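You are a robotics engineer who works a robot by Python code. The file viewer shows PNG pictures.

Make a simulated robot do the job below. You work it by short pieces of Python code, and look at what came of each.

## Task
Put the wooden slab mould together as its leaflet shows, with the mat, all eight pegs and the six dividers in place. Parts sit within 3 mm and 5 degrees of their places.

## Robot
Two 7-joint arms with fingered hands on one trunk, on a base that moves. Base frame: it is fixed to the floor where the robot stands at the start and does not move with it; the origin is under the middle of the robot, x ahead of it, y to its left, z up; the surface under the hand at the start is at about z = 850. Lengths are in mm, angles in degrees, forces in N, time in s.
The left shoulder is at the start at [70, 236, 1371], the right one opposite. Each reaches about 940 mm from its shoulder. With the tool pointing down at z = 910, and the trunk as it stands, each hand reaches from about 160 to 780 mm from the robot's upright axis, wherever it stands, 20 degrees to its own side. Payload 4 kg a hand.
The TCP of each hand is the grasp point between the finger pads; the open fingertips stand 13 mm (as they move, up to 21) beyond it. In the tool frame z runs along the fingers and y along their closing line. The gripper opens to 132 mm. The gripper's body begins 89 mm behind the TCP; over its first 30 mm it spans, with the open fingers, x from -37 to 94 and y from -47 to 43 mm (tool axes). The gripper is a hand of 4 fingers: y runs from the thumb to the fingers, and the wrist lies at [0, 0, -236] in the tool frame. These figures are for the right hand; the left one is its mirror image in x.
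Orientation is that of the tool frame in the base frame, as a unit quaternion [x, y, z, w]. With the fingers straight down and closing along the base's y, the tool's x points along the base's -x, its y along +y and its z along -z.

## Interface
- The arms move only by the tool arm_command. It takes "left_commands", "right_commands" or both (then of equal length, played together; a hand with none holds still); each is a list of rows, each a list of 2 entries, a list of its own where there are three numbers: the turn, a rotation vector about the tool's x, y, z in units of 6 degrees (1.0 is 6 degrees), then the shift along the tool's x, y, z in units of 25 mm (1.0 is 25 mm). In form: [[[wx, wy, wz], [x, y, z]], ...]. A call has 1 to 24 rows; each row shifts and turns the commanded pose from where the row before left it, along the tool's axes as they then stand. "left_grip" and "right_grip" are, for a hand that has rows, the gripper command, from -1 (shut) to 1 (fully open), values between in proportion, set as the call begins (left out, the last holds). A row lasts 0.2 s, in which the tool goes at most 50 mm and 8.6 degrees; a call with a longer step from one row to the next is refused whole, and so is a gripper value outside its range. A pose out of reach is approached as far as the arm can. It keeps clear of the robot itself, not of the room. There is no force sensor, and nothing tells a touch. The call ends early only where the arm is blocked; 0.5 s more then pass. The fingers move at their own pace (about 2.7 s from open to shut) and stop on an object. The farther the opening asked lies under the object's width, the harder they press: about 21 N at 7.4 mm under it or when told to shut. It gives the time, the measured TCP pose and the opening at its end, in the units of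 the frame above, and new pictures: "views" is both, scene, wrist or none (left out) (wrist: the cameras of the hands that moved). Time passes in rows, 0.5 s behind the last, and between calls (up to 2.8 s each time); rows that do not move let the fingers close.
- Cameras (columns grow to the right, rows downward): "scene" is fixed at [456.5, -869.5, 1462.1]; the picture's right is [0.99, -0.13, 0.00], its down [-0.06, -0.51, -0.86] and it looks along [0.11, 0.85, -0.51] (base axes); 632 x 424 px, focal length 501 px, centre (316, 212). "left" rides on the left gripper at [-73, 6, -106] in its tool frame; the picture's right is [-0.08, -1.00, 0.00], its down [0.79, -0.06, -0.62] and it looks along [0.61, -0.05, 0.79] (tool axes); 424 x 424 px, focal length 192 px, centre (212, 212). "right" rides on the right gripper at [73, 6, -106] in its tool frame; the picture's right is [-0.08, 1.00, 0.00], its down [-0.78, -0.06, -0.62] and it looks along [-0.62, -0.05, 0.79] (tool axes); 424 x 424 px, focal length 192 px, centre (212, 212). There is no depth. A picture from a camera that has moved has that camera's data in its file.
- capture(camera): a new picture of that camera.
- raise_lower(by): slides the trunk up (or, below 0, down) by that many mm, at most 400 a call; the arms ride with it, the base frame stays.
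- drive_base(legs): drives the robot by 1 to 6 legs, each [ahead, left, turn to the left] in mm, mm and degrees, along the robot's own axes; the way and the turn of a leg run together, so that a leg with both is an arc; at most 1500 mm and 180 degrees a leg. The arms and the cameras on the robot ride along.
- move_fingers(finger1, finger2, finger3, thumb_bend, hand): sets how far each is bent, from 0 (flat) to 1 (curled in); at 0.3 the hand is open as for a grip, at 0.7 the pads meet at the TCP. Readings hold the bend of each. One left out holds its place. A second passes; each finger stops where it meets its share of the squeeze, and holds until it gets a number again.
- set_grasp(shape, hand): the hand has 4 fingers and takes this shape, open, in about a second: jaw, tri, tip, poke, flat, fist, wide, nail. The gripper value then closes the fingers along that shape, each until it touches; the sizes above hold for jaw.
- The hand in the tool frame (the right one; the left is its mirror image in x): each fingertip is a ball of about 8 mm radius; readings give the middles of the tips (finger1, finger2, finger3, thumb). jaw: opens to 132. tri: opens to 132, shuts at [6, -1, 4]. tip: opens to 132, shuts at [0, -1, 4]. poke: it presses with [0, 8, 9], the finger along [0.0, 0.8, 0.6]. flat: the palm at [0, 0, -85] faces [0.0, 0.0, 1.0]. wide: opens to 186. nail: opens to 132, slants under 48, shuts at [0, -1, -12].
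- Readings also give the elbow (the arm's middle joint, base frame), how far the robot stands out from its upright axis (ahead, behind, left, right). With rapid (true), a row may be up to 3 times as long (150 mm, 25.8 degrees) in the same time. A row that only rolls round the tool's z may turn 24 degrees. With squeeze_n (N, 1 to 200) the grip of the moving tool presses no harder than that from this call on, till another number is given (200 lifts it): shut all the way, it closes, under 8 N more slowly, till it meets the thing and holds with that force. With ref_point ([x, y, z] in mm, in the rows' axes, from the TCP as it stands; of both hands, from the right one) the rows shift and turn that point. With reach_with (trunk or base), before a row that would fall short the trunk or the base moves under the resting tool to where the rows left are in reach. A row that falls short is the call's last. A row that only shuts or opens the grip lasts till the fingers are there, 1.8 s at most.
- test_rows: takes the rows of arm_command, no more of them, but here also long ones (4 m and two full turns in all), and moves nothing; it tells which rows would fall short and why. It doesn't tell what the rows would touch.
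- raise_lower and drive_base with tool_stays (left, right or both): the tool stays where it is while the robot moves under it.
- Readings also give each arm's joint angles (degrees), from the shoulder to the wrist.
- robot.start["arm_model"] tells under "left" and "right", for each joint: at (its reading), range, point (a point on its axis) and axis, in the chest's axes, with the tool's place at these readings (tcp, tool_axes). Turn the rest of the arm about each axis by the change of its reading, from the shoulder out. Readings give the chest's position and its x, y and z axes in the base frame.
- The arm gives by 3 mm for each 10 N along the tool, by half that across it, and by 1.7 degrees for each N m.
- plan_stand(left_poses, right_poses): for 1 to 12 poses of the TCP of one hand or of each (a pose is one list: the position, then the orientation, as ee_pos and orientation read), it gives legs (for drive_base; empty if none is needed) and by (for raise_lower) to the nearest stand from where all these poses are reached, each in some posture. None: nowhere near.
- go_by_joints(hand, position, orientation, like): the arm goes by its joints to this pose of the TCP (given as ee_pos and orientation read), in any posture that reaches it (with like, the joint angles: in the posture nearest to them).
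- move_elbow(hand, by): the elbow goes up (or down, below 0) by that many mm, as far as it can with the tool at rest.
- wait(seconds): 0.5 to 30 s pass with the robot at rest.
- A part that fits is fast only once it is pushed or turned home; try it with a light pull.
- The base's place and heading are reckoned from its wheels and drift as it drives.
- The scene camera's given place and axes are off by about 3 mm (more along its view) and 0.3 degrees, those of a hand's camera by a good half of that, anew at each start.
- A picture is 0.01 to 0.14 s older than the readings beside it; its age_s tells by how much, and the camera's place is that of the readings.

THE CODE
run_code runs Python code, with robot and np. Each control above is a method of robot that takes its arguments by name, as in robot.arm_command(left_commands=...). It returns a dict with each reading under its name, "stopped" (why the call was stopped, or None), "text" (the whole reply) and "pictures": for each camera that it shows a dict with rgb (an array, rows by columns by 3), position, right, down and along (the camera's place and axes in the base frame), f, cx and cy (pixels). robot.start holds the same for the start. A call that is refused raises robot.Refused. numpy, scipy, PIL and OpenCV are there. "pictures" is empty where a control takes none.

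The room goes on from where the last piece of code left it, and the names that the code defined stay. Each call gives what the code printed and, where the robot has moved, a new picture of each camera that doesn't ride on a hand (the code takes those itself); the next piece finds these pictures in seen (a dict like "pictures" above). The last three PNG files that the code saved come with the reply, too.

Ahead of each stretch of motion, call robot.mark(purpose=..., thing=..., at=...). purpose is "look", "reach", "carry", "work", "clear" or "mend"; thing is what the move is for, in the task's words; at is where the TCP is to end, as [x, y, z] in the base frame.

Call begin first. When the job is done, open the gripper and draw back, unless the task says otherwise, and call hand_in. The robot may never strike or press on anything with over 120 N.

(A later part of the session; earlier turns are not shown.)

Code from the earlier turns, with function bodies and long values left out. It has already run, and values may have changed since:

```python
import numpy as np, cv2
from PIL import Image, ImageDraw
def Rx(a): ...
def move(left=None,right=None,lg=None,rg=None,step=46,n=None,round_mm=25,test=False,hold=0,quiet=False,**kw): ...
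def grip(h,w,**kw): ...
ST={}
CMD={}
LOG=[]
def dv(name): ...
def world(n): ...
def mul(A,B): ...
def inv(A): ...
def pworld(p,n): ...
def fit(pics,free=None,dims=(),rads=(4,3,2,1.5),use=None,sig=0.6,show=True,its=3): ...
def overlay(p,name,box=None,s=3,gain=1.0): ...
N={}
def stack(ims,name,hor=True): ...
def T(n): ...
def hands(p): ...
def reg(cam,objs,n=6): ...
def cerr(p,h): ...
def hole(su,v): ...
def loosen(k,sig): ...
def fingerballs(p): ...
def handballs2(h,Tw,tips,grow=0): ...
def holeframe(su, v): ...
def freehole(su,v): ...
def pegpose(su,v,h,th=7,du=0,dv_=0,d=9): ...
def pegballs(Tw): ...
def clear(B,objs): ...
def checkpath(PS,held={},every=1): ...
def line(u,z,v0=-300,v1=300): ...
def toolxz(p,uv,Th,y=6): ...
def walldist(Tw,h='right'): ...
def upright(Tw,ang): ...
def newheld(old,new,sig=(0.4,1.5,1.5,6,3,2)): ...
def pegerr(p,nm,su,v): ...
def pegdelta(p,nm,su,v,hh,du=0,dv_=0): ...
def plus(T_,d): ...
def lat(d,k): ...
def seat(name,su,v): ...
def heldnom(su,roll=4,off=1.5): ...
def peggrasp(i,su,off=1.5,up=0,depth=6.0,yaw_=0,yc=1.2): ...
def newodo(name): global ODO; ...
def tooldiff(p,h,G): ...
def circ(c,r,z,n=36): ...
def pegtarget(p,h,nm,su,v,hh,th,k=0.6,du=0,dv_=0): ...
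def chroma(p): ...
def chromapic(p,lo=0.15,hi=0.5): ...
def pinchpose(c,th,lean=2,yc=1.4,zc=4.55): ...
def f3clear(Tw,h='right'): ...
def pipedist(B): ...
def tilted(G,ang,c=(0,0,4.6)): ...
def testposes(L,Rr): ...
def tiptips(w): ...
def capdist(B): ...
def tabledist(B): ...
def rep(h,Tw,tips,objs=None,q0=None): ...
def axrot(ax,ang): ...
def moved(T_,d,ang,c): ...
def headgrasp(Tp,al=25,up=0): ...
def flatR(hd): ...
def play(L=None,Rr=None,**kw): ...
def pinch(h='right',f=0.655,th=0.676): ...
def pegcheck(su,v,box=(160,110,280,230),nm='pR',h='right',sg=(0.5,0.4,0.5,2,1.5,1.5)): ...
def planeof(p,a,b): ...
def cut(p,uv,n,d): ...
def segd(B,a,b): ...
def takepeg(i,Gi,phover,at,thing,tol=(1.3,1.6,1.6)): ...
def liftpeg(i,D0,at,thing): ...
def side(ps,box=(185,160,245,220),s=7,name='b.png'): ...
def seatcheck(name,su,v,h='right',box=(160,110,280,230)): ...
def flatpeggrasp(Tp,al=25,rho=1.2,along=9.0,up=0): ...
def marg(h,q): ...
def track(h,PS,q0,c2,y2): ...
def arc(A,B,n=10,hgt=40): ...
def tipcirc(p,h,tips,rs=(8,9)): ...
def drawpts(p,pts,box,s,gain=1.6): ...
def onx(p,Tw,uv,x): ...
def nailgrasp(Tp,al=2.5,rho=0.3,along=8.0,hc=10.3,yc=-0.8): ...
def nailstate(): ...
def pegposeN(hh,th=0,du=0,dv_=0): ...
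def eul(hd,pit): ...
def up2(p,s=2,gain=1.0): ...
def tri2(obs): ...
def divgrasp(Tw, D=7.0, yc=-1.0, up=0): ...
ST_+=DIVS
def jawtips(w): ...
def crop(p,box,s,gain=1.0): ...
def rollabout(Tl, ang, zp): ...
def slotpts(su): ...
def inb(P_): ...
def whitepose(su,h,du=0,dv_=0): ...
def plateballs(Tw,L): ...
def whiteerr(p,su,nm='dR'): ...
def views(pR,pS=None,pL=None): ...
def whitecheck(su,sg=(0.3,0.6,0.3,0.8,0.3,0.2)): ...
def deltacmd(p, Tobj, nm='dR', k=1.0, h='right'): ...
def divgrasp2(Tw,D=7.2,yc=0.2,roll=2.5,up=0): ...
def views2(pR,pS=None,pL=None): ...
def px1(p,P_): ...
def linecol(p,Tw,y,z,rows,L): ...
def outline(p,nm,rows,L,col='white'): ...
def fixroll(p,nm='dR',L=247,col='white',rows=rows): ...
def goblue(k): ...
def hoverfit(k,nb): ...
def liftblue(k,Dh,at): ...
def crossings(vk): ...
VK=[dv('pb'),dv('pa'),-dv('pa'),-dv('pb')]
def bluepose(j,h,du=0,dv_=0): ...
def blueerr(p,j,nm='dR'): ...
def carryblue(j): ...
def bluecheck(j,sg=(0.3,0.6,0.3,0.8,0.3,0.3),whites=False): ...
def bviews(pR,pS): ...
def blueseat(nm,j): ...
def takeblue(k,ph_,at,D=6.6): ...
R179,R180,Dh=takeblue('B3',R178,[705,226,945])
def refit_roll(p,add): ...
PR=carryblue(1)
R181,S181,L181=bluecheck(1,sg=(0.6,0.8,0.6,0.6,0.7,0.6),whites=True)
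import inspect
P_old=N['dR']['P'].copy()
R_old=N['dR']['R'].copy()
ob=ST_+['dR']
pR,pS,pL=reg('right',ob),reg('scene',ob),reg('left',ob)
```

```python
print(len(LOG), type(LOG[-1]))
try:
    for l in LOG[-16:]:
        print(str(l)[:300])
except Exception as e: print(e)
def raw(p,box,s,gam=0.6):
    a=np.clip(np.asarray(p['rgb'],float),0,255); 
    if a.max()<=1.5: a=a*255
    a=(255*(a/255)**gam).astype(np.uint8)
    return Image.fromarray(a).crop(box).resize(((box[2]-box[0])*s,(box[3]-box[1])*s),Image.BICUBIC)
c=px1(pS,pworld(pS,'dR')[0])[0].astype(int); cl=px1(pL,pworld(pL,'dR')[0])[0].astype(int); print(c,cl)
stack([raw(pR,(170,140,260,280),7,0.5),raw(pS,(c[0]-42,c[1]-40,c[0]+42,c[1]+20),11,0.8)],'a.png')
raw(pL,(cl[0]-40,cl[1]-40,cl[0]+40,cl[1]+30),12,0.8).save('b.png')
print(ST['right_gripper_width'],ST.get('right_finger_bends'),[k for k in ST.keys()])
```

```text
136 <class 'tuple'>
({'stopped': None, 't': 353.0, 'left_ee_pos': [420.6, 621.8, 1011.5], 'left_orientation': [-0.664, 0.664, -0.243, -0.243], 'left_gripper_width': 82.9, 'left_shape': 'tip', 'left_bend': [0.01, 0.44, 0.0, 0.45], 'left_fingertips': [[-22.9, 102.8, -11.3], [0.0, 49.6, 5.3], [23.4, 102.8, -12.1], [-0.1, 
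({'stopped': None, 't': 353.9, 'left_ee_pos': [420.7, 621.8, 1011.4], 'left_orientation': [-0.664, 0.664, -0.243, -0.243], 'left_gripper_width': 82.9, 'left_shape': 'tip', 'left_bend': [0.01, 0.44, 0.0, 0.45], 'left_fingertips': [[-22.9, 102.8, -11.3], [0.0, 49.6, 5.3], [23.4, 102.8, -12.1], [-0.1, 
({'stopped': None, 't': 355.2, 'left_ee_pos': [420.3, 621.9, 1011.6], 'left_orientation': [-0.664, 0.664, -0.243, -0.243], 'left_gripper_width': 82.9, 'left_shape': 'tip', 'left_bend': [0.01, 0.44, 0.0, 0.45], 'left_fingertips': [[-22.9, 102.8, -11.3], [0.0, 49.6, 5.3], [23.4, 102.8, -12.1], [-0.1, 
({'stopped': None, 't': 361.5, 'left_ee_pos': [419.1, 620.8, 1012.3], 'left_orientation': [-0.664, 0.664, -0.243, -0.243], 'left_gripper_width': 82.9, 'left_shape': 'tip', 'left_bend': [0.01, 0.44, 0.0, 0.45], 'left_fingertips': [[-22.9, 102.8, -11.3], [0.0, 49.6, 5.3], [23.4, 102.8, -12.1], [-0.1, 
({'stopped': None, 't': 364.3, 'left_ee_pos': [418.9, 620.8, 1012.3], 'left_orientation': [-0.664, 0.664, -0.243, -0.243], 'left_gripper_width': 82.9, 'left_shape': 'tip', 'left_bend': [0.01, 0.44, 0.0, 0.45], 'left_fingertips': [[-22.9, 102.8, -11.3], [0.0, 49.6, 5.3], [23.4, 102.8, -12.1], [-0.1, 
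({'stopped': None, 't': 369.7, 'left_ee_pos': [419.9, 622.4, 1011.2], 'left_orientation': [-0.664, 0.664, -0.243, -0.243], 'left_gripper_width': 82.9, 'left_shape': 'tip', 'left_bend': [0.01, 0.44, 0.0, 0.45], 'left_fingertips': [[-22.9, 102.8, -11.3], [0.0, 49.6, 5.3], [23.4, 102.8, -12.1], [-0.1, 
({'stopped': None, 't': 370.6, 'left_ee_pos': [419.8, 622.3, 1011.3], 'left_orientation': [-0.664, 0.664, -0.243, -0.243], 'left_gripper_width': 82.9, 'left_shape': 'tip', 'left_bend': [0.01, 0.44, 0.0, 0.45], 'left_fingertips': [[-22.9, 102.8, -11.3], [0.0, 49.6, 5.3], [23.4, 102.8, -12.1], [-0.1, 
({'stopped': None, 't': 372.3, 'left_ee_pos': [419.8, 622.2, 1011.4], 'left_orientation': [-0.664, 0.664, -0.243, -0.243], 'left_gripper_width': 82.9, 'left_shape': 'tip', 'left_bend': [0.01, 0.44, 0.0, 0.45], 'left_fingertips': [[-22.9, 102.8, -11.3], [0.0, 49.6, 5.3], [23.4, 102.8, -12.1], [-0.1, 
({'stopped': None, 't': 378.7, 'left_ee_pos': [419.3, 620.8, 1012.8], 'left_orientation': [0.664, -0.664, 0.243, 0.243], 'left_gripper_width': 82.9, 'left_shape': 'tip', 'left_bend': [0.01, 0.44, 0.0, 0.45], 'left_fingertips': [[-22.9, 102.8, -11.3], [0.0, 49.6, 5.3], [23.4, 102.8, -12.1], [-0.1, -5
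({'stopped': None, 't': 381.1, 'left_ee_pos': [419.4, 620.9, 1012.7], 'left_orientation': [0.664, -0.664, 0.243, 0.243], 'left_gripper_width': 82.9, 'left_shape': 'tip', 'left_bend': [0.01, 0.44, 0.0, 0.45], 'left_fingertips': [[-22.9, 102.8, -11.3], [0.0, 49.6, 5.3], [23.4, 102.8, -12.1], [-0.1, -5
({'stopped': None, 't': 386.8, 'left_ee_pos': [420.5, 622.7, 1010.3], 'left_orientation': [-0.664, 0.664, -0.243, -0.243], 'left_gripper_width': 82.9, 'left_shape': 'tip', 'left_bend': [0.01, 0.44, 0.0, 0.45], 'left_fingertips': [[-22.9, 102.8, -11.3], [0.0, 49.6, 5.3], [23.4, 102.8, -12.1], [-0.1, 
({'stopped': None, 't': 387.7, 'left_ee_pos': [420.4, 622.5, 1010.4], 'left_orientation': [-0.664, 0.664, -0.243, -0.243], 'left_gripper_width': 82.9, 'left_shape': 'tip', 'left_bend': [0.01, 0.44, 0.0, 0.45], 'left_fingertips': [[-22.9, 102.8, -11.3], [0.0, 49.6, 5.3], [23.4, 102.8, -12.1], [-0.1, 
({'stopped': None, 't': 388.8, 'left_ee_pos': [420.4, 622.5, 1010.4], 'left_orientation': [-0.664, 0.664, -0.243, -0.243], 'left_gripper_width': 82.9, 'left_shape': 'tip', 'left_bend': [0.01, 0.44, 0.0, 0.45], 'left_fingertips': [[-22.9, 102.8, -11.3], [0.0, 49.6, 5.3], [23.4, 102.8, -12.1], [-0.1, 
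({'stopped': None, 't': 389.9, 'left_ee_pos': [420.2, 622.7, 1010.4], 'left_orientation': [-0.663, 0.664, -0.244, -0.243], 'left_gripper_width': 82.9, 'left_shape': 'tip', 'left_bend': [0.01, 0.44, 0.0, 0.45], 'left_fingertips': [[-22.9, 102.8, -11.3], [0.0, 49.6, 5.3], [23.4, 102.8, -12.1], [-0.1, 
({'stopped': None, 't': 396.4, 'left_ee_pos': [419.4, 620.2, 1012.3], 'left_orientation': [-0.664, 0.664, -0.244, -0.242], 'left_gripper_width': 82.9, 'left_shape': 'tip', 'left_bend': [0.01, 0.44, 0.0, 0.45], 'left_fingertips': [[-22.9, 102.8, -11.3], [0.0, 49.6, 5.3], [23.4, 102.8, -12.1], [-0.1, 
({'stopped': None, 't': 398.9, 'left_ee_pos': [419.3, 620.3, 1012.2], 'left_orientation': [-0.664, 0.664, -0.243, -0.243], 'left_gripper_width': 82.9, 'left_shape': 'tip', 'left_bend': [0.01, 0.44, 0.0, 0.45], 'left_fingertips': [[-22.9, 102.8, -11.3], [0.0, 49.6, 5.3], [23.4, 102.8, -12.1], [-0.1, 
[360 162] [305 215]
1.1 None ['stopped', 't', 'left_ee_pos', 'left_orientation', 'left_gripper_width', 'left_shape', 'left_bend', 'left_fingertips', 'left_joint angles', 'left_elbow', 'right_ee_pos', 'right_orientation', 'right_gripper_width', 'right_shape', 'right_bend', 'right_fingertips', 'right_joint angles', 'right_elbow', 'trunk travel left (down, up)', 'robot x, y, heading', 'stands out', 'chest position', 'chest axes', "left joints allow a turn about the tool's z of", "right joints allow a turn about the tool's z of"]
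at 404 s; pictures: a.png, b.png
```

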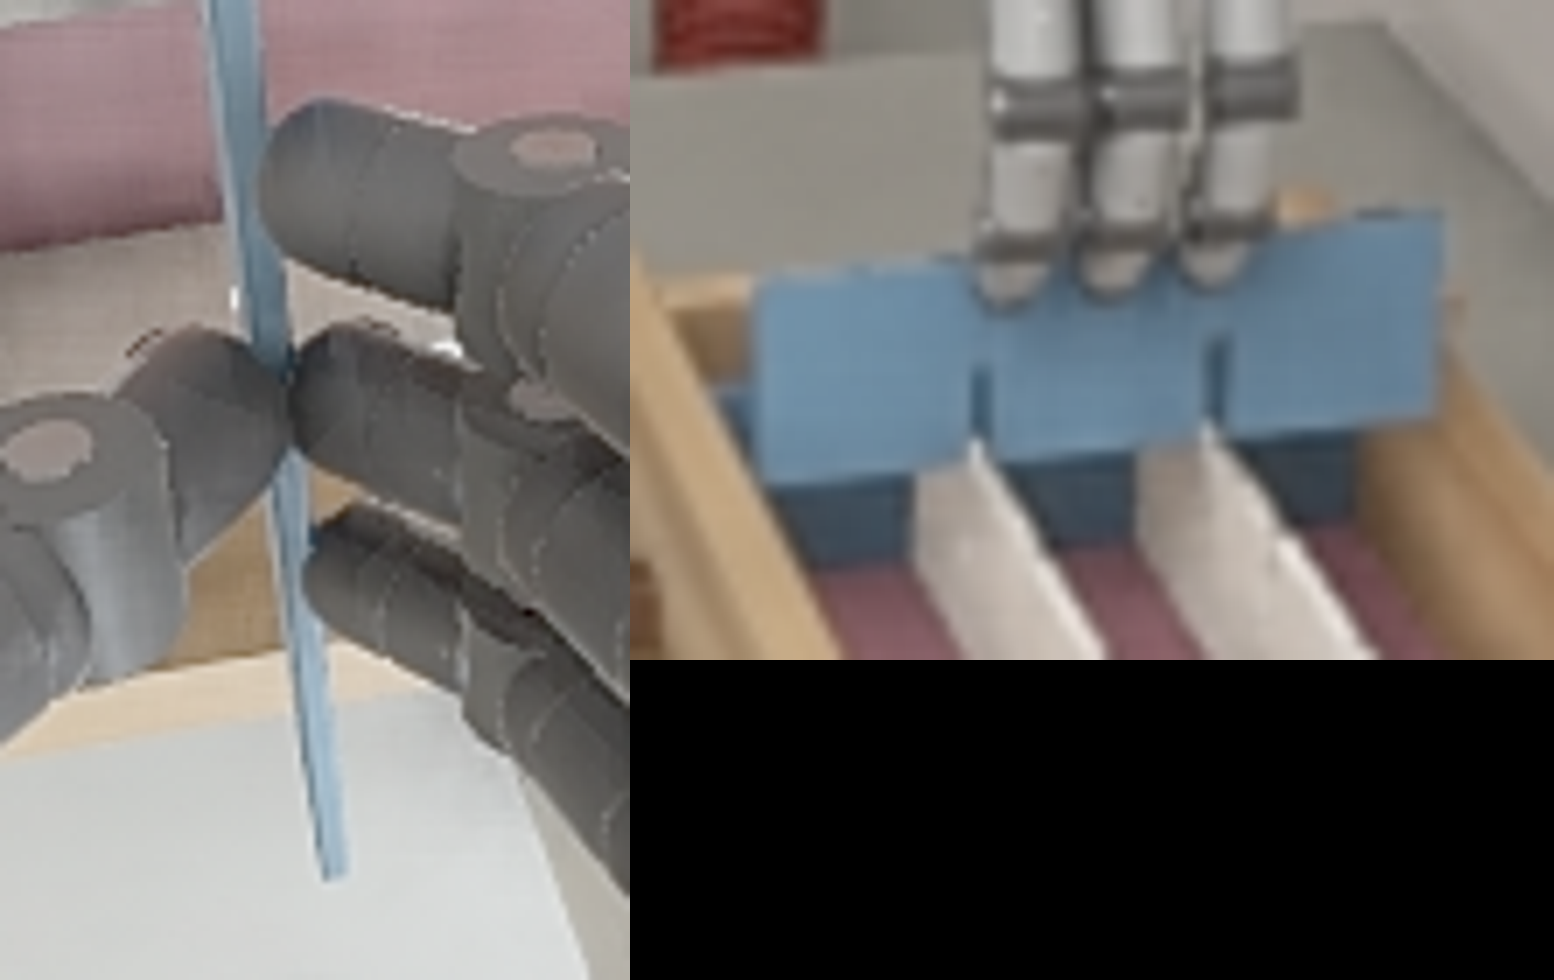

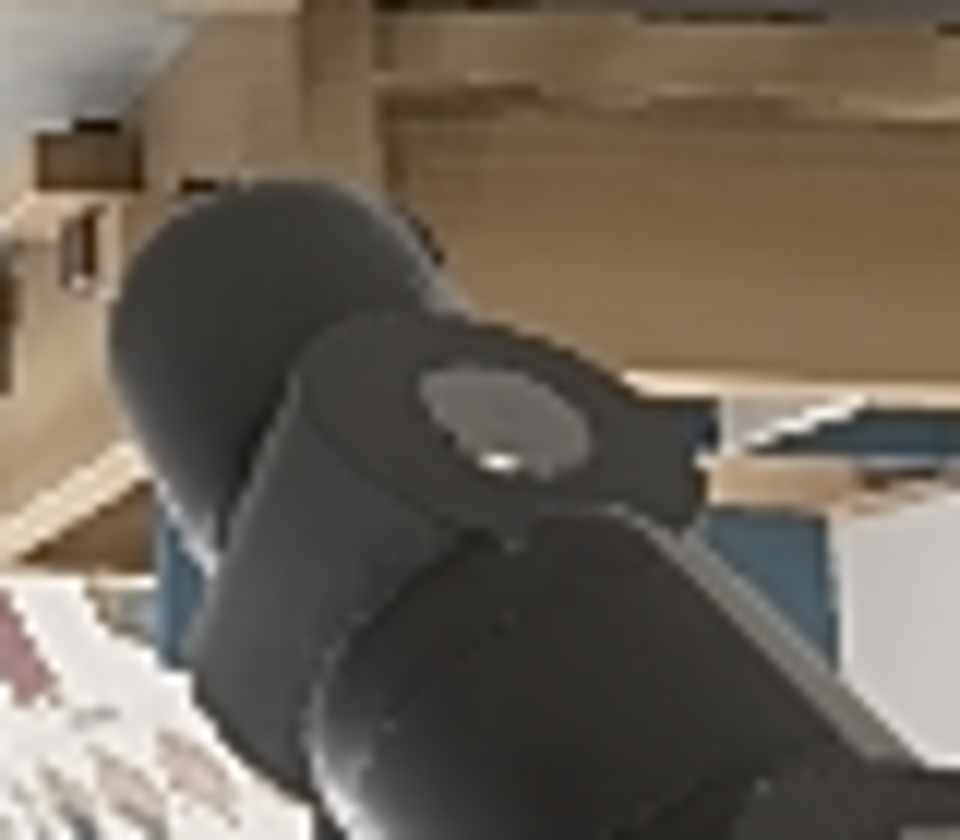

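```python
for l in LOG[-22:]:
    d=l[0]; print(d['t'],d['right_ee_pos'],d['right_gripper_width'],d['right_fingertips'],d['right_bend'])
print(ST['t'])
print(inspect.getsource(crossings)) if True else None
for k in ('wF','wN','b0'):
    w=world(k); print(k,inb(w[0]),np.round(w[1],3))
print([np.round(inb(q),2) for q in crossings(VK[1])])
print([k for k in N.keys()])
for k in ('sA','sB','A','B'):
    if k in N: print(k,inb(world(k)[0]))
```

```text
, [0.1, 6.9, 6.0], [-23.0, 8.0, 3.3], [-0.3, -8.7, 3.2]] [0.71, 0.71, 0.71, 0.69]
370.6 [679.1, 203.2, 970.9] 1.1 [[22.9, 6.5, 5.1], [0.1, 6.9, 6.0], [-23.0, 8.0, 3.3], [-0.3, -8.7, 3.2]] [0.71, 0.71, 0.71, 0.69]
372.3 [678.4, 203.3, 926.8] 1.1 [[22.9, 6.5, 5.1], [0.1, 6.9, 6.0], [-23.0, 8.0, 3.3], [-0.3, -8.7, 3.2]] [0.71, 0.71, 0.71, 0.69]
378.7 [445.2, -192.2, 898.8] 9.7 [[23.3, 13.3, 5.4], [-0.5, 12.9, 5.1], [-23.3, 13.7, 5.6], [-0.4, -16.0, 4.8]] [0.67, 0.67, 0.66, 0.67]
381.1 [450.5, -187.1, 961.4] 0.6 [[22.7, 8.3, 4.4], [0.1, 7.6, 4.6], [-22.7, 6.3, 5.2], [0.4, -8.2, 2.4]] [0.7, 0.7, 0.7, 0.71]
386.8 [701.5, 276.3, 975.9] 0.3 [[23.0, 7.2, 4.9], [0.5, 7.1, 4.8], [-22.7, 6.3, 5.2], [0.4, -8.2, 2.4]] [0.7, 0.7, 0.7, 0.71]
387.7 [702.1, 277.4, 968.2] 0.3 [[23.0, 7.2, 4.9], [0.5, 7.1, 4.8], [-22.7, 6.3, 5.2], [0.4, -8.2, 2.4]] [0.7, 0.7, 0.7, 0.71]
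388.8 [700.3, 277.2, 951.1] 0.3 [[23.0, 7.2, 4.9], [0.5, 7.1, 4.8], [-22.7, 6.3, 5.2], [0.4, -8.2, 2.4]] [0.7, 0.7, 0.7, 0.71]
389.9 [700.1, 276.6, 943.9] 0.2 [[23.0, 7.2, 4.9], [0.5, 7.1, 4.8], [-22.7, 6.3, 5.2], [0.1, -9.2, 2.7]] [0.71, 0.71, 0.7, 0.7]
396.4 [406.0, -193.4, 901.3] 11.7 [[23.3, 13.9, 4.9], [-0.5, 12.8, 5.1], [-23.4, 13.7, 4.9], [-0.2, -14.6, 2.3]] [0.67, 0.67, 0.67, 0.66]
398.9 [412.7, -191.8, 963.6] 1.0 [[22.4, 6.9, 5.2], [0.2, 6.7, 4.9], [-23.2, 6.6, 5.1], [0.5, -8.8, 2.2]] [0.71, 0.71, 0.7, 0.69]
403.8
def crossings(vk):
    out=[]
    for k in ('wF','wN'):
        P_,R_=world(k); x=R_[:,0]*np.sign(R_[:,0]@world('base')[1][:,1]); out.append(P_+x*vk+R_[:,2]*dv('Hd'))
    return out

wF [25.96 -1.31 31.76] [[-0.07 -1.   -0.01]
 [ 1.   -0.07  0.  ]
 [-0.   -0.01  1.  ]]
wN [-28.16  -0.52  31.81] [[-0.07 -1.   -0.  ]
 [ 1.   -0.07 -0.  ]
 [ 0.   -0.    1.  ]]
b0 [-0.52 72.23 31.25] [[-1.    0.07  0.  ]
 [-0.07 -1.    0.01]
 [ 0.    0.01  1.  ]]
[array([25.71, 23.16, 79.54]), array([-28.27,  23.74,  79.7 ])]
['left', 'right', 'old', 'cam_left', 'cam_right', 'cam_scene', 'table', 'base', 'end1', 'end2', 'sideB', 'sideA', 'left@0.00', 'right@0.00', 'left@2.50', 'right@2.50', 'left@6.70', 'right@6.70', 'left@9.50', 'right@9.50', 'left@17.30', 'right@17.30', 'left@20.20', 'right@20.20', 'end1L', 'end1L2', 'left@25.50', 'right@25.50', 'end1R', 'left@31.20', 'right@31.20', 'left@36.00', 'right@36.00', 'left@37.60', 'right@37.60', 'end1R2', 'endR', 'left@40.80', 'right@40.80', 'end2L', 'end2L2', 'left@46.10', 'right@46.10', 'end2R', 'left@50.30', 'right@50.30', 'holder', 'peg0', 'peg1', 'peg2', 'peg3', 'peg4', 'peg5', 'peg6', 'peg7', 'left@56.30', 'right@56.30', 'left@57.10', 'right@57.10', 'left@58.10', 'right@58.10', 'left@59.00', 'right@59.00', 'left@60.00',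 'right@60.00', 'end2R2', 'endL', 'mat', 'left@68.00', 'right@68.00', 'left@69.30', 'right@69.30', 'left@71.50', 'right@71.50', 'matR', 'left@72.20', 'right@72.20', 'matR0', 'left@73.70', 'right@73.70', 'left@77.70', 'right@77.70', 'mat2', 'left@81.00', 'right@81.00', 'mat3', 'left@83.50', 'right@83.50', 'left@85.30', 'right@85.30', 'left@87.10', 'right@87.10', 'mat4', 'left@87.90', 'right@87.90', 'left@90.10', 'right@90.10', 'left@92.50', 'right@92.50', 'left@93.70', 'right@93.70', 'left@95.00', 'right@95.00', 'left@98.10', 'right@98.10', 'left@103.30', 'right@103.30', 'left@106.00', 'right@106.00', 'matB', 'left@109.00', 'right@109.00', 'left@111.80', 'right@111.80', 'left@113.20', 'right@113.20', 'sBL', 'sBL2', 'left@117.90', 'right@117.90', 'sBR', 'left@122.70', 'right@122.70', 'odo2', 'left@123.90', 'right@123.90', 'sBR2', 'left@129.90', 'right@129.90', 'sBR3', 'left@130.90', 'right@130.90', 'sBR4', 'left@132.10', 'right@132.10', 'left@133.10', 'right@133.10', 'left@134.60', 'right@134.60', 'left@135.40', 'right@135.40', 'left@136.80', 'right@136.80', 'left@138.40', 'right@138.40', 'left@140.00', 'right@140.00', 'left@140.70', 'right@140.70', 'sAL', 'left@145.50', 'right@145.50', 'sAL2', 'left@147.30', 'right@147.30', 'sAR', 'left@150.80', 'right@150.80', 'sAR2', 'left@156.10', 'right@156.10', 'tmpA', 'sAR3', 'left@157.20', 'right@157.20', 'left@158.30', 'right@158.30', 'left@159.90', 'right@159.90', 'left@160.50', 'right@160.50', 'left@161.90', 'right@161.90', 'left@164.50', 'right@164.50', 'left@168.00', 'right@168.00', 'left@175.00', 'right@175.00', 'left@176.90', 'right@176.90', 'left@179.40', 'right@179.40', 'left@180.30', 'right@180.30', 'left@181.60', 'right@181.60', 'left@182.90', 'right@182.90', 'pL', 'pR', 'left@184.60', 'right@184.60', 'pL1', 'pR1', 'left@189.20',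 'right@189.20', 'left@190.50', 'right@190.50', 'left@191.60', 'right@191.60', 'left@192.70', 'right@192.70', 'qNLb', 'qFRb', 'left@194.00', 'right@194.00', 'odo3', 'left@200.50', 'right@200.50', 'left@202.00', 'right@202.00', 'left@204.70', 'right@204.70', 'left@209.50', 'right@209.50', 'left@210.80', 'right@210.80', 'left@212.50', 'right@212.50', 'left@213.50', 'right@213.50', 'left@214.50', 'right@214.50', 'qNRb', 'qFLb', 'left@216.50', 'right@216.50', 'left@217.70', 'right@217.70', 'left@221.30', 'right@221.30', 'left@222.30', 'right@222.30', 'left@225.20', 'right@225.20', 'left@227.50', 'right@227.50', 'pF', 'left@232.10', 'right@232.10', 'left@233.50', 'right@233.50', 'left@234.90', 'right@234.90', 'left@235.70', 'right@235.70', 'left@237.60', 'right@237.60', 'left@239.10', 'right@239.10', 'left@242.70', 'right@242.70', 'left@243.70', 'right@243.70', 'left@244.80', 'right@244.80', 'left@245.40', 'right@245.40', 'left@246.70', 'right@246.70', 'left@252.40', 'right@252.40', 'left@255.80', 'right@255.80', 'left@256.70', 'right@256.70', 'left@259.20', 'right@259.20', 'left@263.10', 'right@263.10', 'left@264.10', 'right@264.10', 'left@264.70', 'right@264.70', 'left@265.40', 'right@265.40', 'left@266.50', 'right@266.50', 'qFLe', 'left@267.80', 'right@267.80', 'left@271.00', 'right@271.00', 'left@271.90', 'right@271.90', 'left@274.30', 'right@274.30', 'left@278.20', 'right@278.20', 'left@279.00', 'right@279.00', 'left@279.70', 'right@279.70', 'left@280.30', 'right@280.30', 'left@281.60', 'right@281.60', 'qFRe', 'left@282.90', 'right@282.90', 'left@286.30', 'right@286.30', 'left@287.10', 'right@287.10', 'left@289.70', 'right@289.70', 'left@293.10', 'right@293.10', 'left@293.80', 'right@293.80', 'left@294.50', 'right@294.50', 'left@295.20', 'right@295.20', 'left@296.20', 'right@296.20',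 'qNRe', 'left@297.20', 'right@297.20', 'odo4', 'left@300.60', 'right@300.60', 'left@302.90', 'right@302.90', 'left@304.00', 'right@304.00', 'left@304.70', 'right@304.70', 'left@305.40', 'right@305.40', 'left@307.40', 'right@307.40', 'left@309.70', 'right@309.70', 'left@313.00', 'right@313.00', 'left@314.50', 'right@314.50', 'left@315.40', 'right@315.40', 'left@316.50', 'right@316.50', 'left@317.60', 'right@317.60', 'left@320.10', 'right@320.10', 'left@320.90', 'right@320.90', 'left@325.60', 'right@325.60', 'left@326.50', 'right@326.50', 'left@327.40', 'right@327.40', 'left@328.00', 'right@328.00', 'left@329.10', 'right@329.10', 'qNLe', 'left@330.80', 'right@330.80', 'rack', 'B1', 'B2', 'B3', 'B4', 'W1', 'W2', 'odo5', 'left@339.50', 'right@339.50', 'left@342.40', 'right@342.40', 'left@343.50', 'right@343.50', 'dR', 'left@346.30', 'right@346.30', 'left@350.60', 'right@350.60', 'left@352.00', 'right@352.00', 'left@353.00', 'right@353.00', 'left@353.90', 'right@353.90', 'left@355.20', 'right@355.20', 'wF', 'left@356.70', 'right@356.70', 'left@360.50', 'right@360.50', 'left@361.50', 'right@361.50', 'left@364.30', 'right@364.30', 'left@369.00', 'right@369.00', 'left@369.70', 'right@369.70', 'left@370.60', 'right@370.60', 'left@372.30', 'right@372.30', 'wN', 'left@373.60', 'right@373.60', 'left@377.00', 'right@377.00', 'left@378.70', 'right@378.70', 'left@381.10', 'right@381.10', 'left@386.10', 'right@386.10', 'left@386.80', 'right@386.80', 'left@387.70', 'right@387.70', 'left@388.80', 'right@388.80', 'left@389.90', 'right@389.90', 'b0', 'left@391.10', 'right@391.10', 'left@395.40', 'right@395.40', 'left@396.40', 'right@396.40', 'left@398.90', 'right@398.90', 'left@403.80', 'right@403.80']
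at 404 s; pictures: none, as the robot has not moved
```

```python
def bluecheck2(j,sg=(0.5,0.6,1.5,0.8,0.8,0.3)):
    ob=ST_+['dR']; pR,pS=reg('right',ob),reg('scene',ob)
    fit([pR],free=hands(pR)[1:],show=False)
    loosen('dR',list(sg))
    fit([pR,pS],free=['dR']+hands(pR),rads=(3,2,1.5,1.2),show=False)
    print('in hand',T('dR')[0],'roll %.2f'%np.degrees(T('dR')[1][1,2]),'pitch %.2f'%np.degrees(T('dR')[1][2,0]),'cerr',cerr(pR,'right')); D=blueerr(pR,j); print(ST['right_fingertips'])
    return pR,pS,D
robot.mark(purpose='carry',thing='blue cross divider into the slots of the white dividers',at=[702,225,948])
move(right=[deltacmd(pR,bluepose(1,-0.5,du=0.8),k=0.7),deltacmd(pR,bluepose(1,-6,du=0.8),k=0.7)],n=3,round_mm=0)
R182,S182,D182=bluecheck2(1); bviews(R182,S182)
```

```text
right pos [705.11 224.67 978.  ] err [0.68 0.22 1.63] rot [-0.2  -0.03 -0.07] w 1.1 q [89, 18, -115, 81, -71, 0, -110]
in hand [ 0.87 -6.11 51.48] roll 7.07 pitch -0.39 cerr [-0.29  0.34  1.06 -0.13 -0.26 -0.06]
far slot: dv -0.91 h -4.53 | near slot: dv -0.57 h -4.24 | du 1.19 | top leans +v 0.19 deg | ends at u [np.float64(77.6), np.float64(-77.8)]
[[22.4, 6.9, 5.2], [0.2, 6.7, 4.9], [-23.2, 6.6, 5.1], [0.5, -8.8, 2.2]]
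at 405 s; pictures: scene, a.png
```

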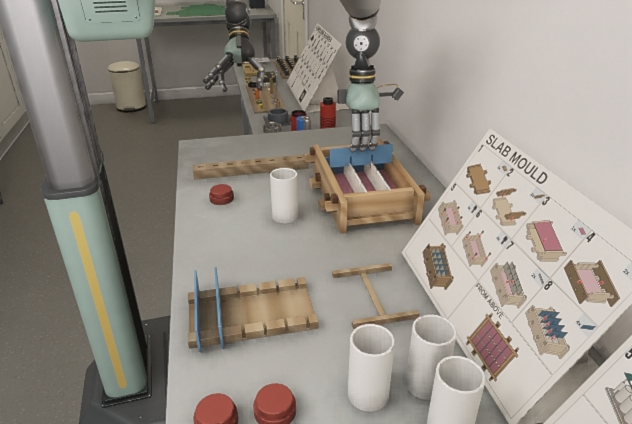

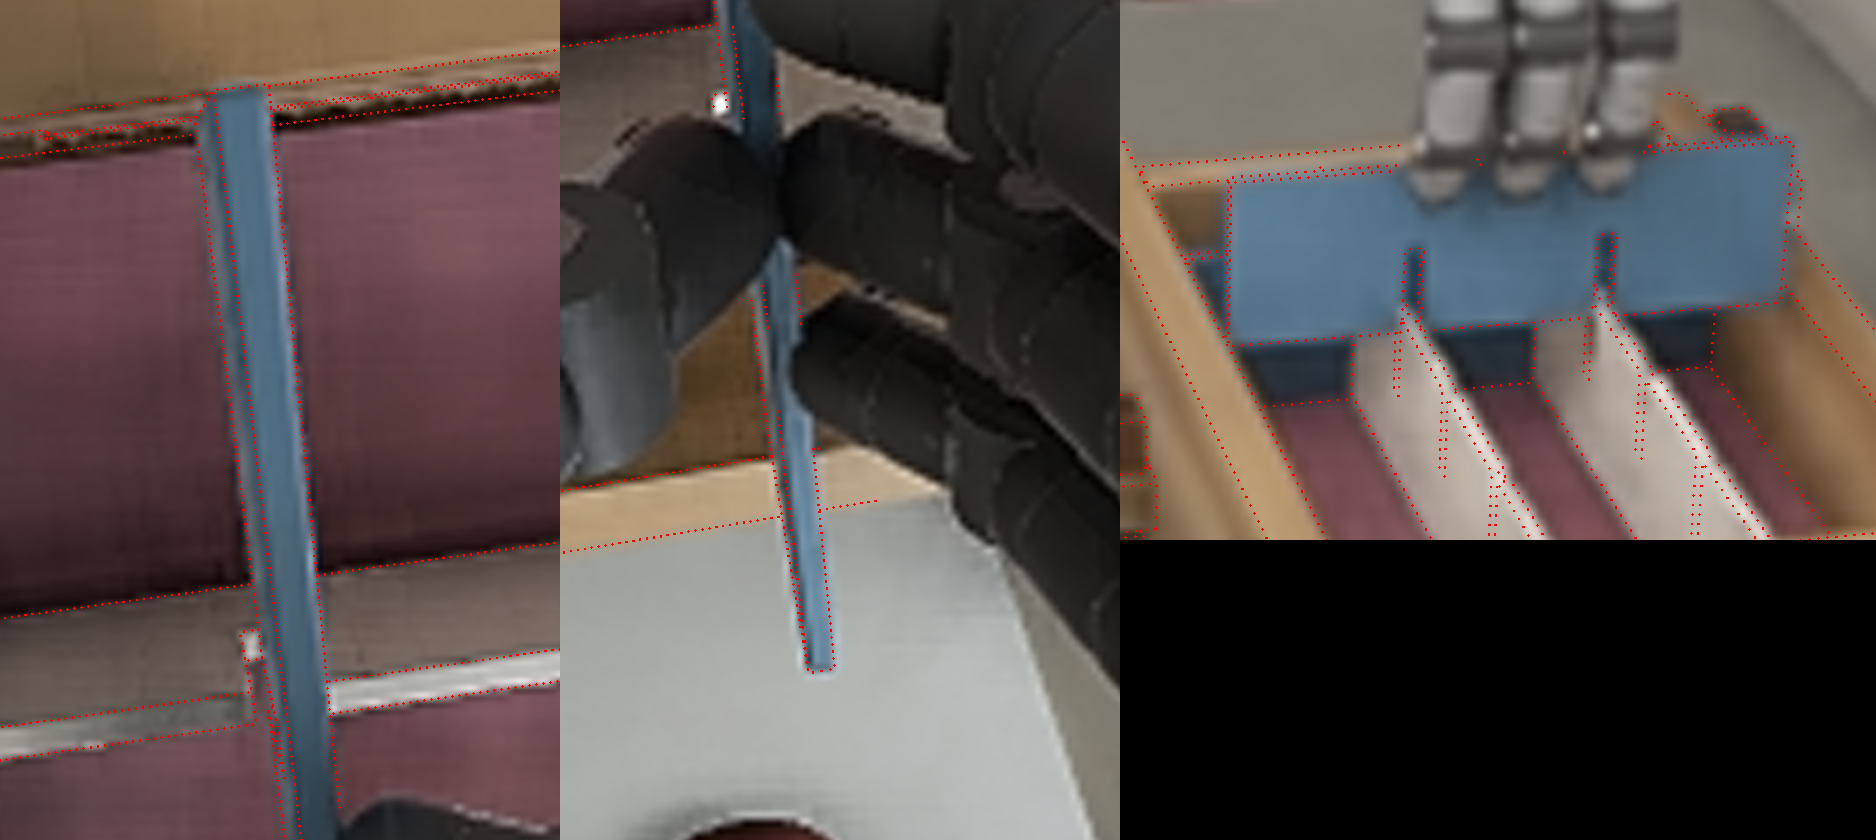

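```python
move(right=[deltacmd(R182,bluepose(1,-20,du=0.3),k=0.7)],n=3,round_mm=0)
R183,S183,D183=bluecheck2(1); bviews(R183,S183)
```

```text
right pos [704.81 225.07 959.4 ] err [ 1.68  0.03 -1.67] rot [-0.02  0.25 -0.07] w 1.1 q [87, 18, -116, 80, -69, -1, -112]
in hand [ 0.84 -6.05 51.38] roll 7.04 pitch -0.46 cerr [-0.65 -0.68 -0.53  0.1   0.11  0.09]
far slot: dv -0.68 h -21.33 | near slot: dv -0.81 h -21.01 | du -0.48 | top leans +v -0.18 deg | ends at u [np.float64(76.0), np.float64(-79.5)]
[[22.4, 6.9, 5.2], [0.2, 6.7, 4.9], [-23.2, 6.6, 5.1], [0.5, -8.8, 2.2]]
at 406 s; pictures: scene, a.png
```

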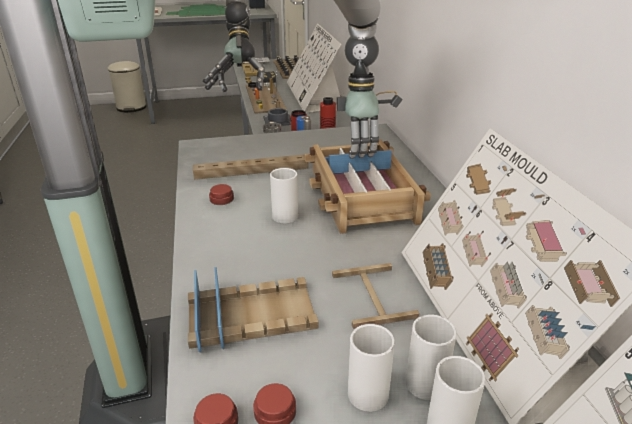

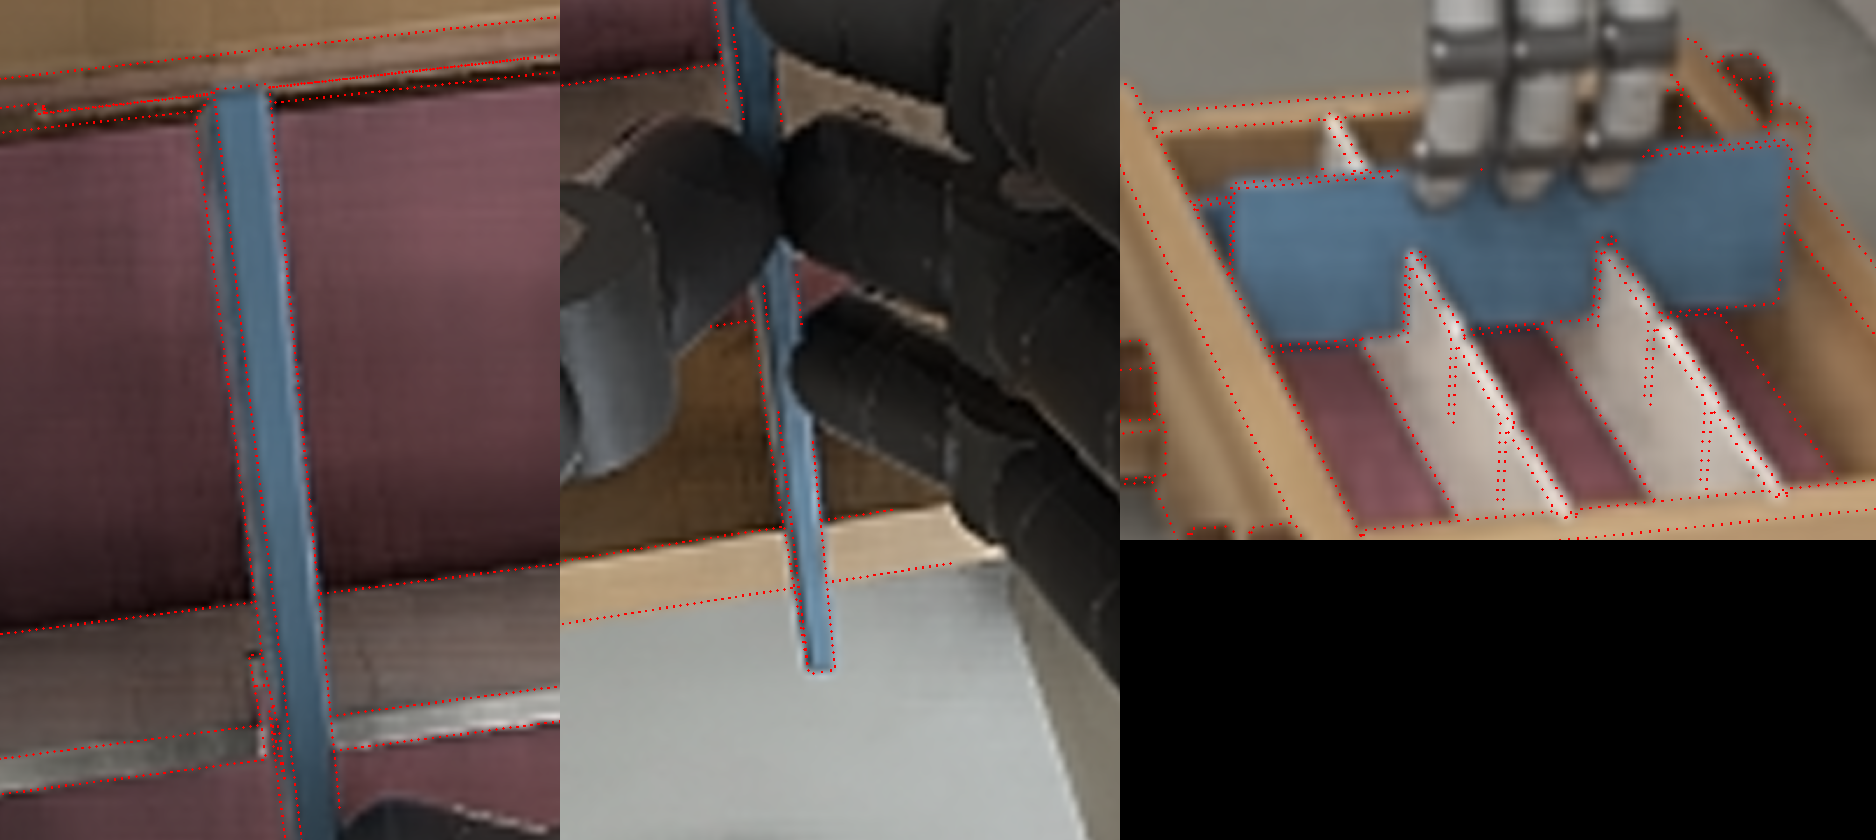

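```python
move(right=[deltacmd(R183,bluepose(1,-22,du=0.2),k=0.9),deltacmd(R183,bluepose(1,-31,du=0.2),k=0.9)],n=4,round_mm=0)
R184,S184,D184=bluecheck2(1); bviews(R184,S184)
```

```text
right pos [702.82 226.68 953.2 ] err [-0.57  0.78  2.02] rot [0.02 0.03 0.21] w 1.1 q [86, 17, -116, 79, -69, -2, -112]
in hand [ 0.88 -5.53 51.44] roll 6.40 pitch -0.42 cerr [-0.82  0.17  0.18  0.1   0.02  0.24]
far slot: dv 0.33 h -30.27 | near slot: dv 0.25 h -30.39 | du 0.13 | top leans +v 0.64 deg | ends at u [np.float64(76.6), np.float64(-78.9)]
[[22.4, 6.9, 5.2], [0.2, 6.7, 4.9], [-23.2, 6.6, 5.1], [0.5, -8.8, 2.2]]
at 407 s; pictures: scene, a.png
```

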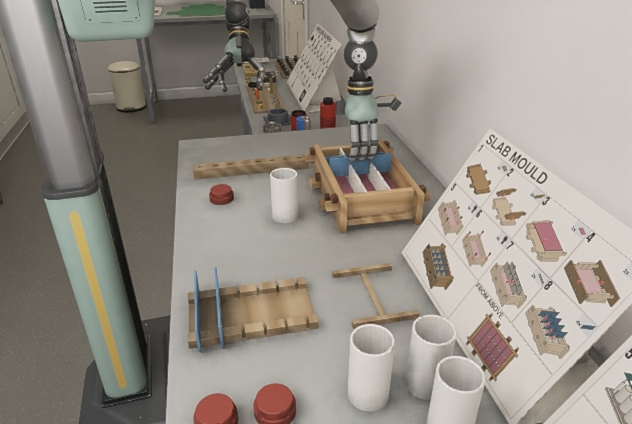

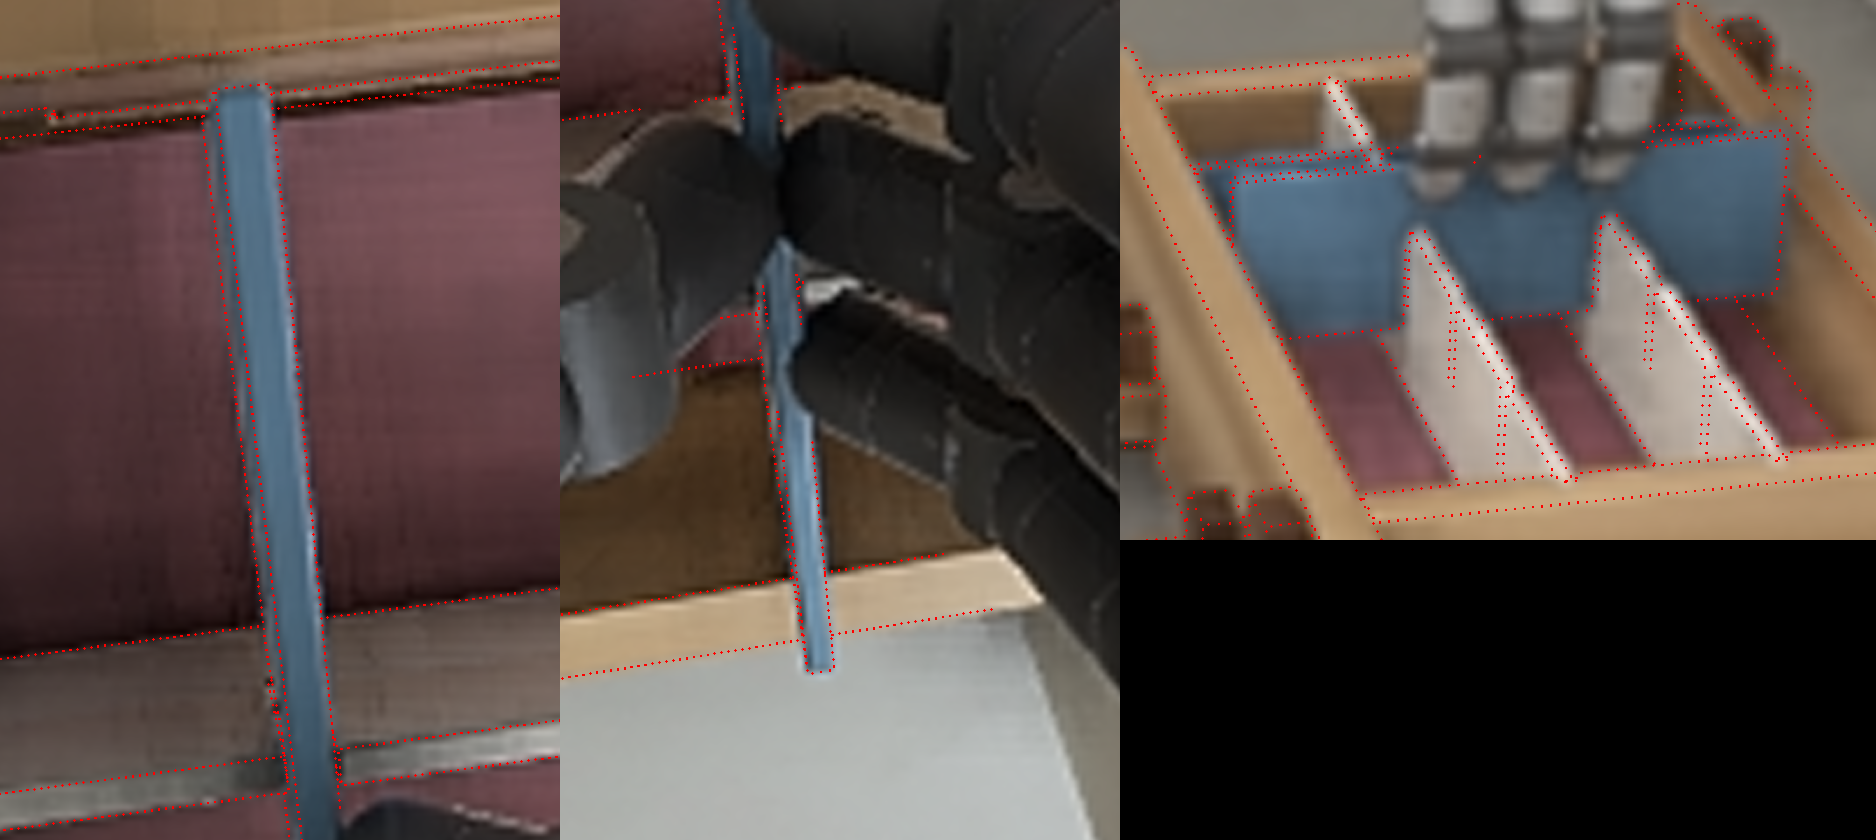

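```python
move(right=[plus(CMD['right'],[0,0,-6])],n=2,round_mm=0)
robot.mark(purpose='clear',thing='blue cross divider',at=[703,226,946])
grip('right',11)
R185,S185=blueseat('b1',1)
```

```text
right pos [702.71 226.48 946.  ] err [-0.67  0.58  0.82] rot [0.02 0.03 0.21] w 1.1 q [86, 17, -117, 79, -68, -2, -112]
right pos [702.82 226.68 946.4 ] err [-0.57  0.78  1.22] rot [ 0.14  0.02 -0.02] w 11.4 q [86, 17, -117, 79, -68, -2, -112]
  tips [[22.7, 13.4, 4.6], [0.8, 13.3, 5.8], [-23.3, 13.1, 5.1], [-0.1, -14.6, 3.8]]
pics [(354, 'r', 2309, 0.21), (355, 's', 1169, 0.17)]
b1             [ -1.1   24.1   31.69 179.73   0.01  -0.34] d [ 0.18  0.65 -0.08  0.34 -0.02  0.34] sd [0.32 0.24 0.6  0.29 0.4  0.06]
far slot: dv 0.82 h -47.92 | near slot: dv 0.50 h -47.94 | du 0.18 | top leans +v -0.34 deg | ends at u [np.float64(76.6), np.float64(-78.8)]
at 409 s; pictures: scene, b.png, a.png
```

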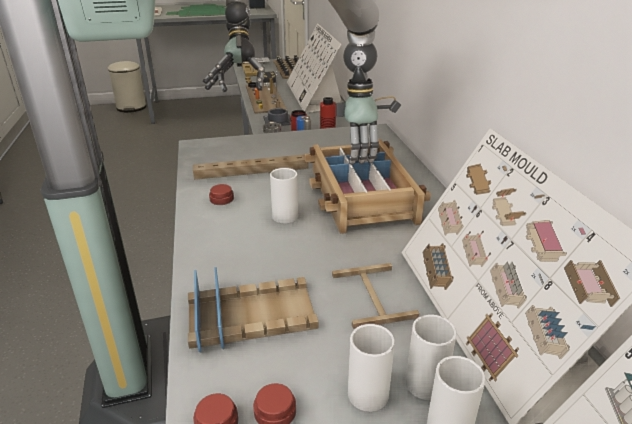

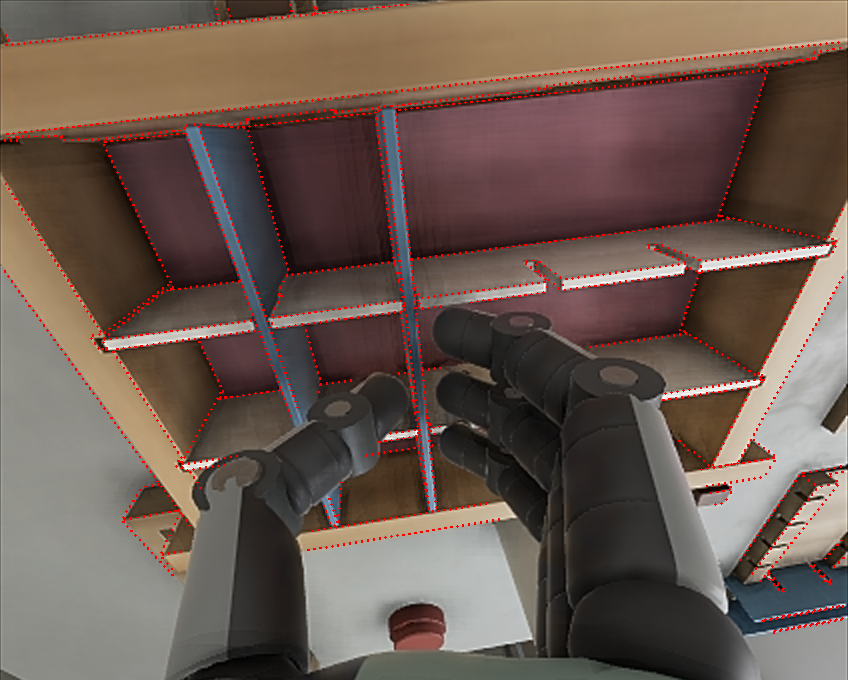

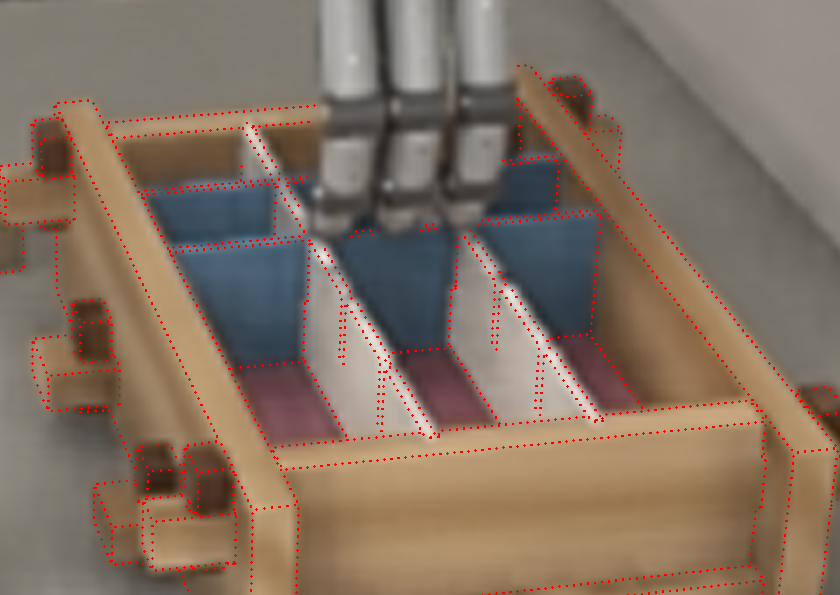

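```python
G,PR=goblue('B2')
for D_ in (6.6,8,8.7,9.5,10.5):
    Gd=divgrasp2(world('B2'),D=D_,yc=0.0,roll=4.5); print(D_,Gd[0],mul(inv(Gd),world('B2'))[0],clear(handballs2('right',Gd,ST['right_fingertips']),[k for k in ST_ if k!='B2']))
print([np.round(P_[0]) for P_ in PR])
```

```text
16
['b1 20.8', 'b1 30.0', 'wN 29.6', 'wN 31.1', 'endR 33.1', 'qNRe 29.8', 'sideA 31.1', 'sideA 45.7', 'sideA 72.1', 'rack 95.6', 'rack 86.6', 'rack 81.1', 'B2 60.0', 'B2 39.7', 'B2 22.1', 'B2 10.2']
[148, 132, 109, 92, 82, 82, 92, 105, 115, 135, 159, 187, 219, 256, 278, 282]
every row is in reach
6.6 [ 372.54 -198.72  901.34] [-0.04 -3.58 45.7 ] B1 6.1
8 [ 372.55 -198.72  899.94] [-0.04 -3.46 44.3 ] B1 5.3
8.7 [ 372.56 -198.72  899.24] [-0.04 -3.4  43.61] B1 4.9
9.5 [ 372.57 -198.71  898.44] [-0.04 -3.33 42.81] B1 4.6
10.5 [ 372.57 -198.71  897.44] [-0.03 -3.24 41.81] B1 4.0
[array([703., 226., 963.]), array([694., 202., 974.]), array([680., 167., 974.]), array([667., 132., 974.]), array([653.,  96., 975.]), array([639.,  61., 975.]), array([625.,  26., 975.]), array([605.,  -8., 974.]), array([570., -35., 971.]), array([536., -62., 967.]), array([501., -89., 964.]), array([ 467., -117.,  961.]), array([ 432., -144.,  957.]), array([ 398., -171.,  954.]), array([ 378., -191.,  938.]), array([ 373., -199.,  923.])]
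at 409 s; pictures: scene
```

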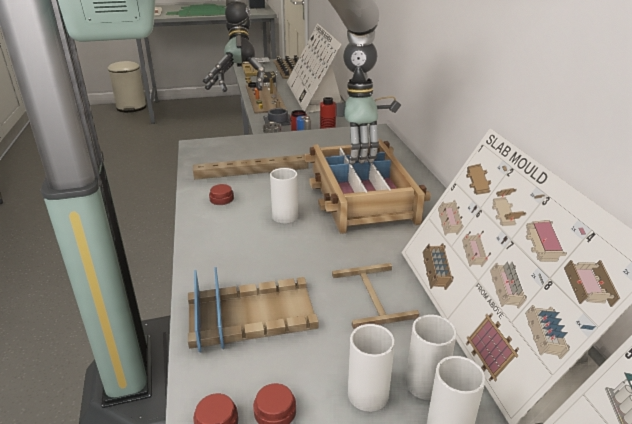

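```python
robot.mark(purpose='reach',thing='blue cross divider in the rack',at=[373,-199,898])
play(None,PR)
p186=hoverfit('B2',['B1'])
```

```text
right pos [ 374.19 -198.99  921.2 ] err [ 1.65 -0.27 -1.54] rot [ 0.05 -0.12 -0.03] w 12.3 q [81, 108, -128, 118, -51, -17, -82]
pics [(356, 'r', 680, 0.16)]
right@413.50   [ 377.12 -197.65  921.35  -84.77   -0.24  175.56] d [ 1.79 -0.07  0.6  -0.23 -0.05 -0.  ] sd [0.15 0.08 0.16 0.05 0.07 0.03]
B2             [-53.74  -0.09   5.17  89.89  -0.09  -0.07] d [ 0.09 -0.07  0.07  0.04  0.41 -0.02] sd [0.45 0.22 0.39 0.19 0.57 0.07]
B1             [-89.67  -0.14   5.08  89.86  -0.03  -0.42] d [ 0.2  -0.21 -0.11  0.01  0.08  0.05] sd [0.21 0.15 0.38 0.17 0.18 0.14]
[ 2.77 -0.12 -1.39 -0.23 -0.08  0.01] [[22.7, 13.4, 4.6], [0.8, 13.3, 5.8], [-23.0, 12.6, 5.1], [1.2, -15.7, 3.3]]
at 414 s; pictures: scene, b.png
```

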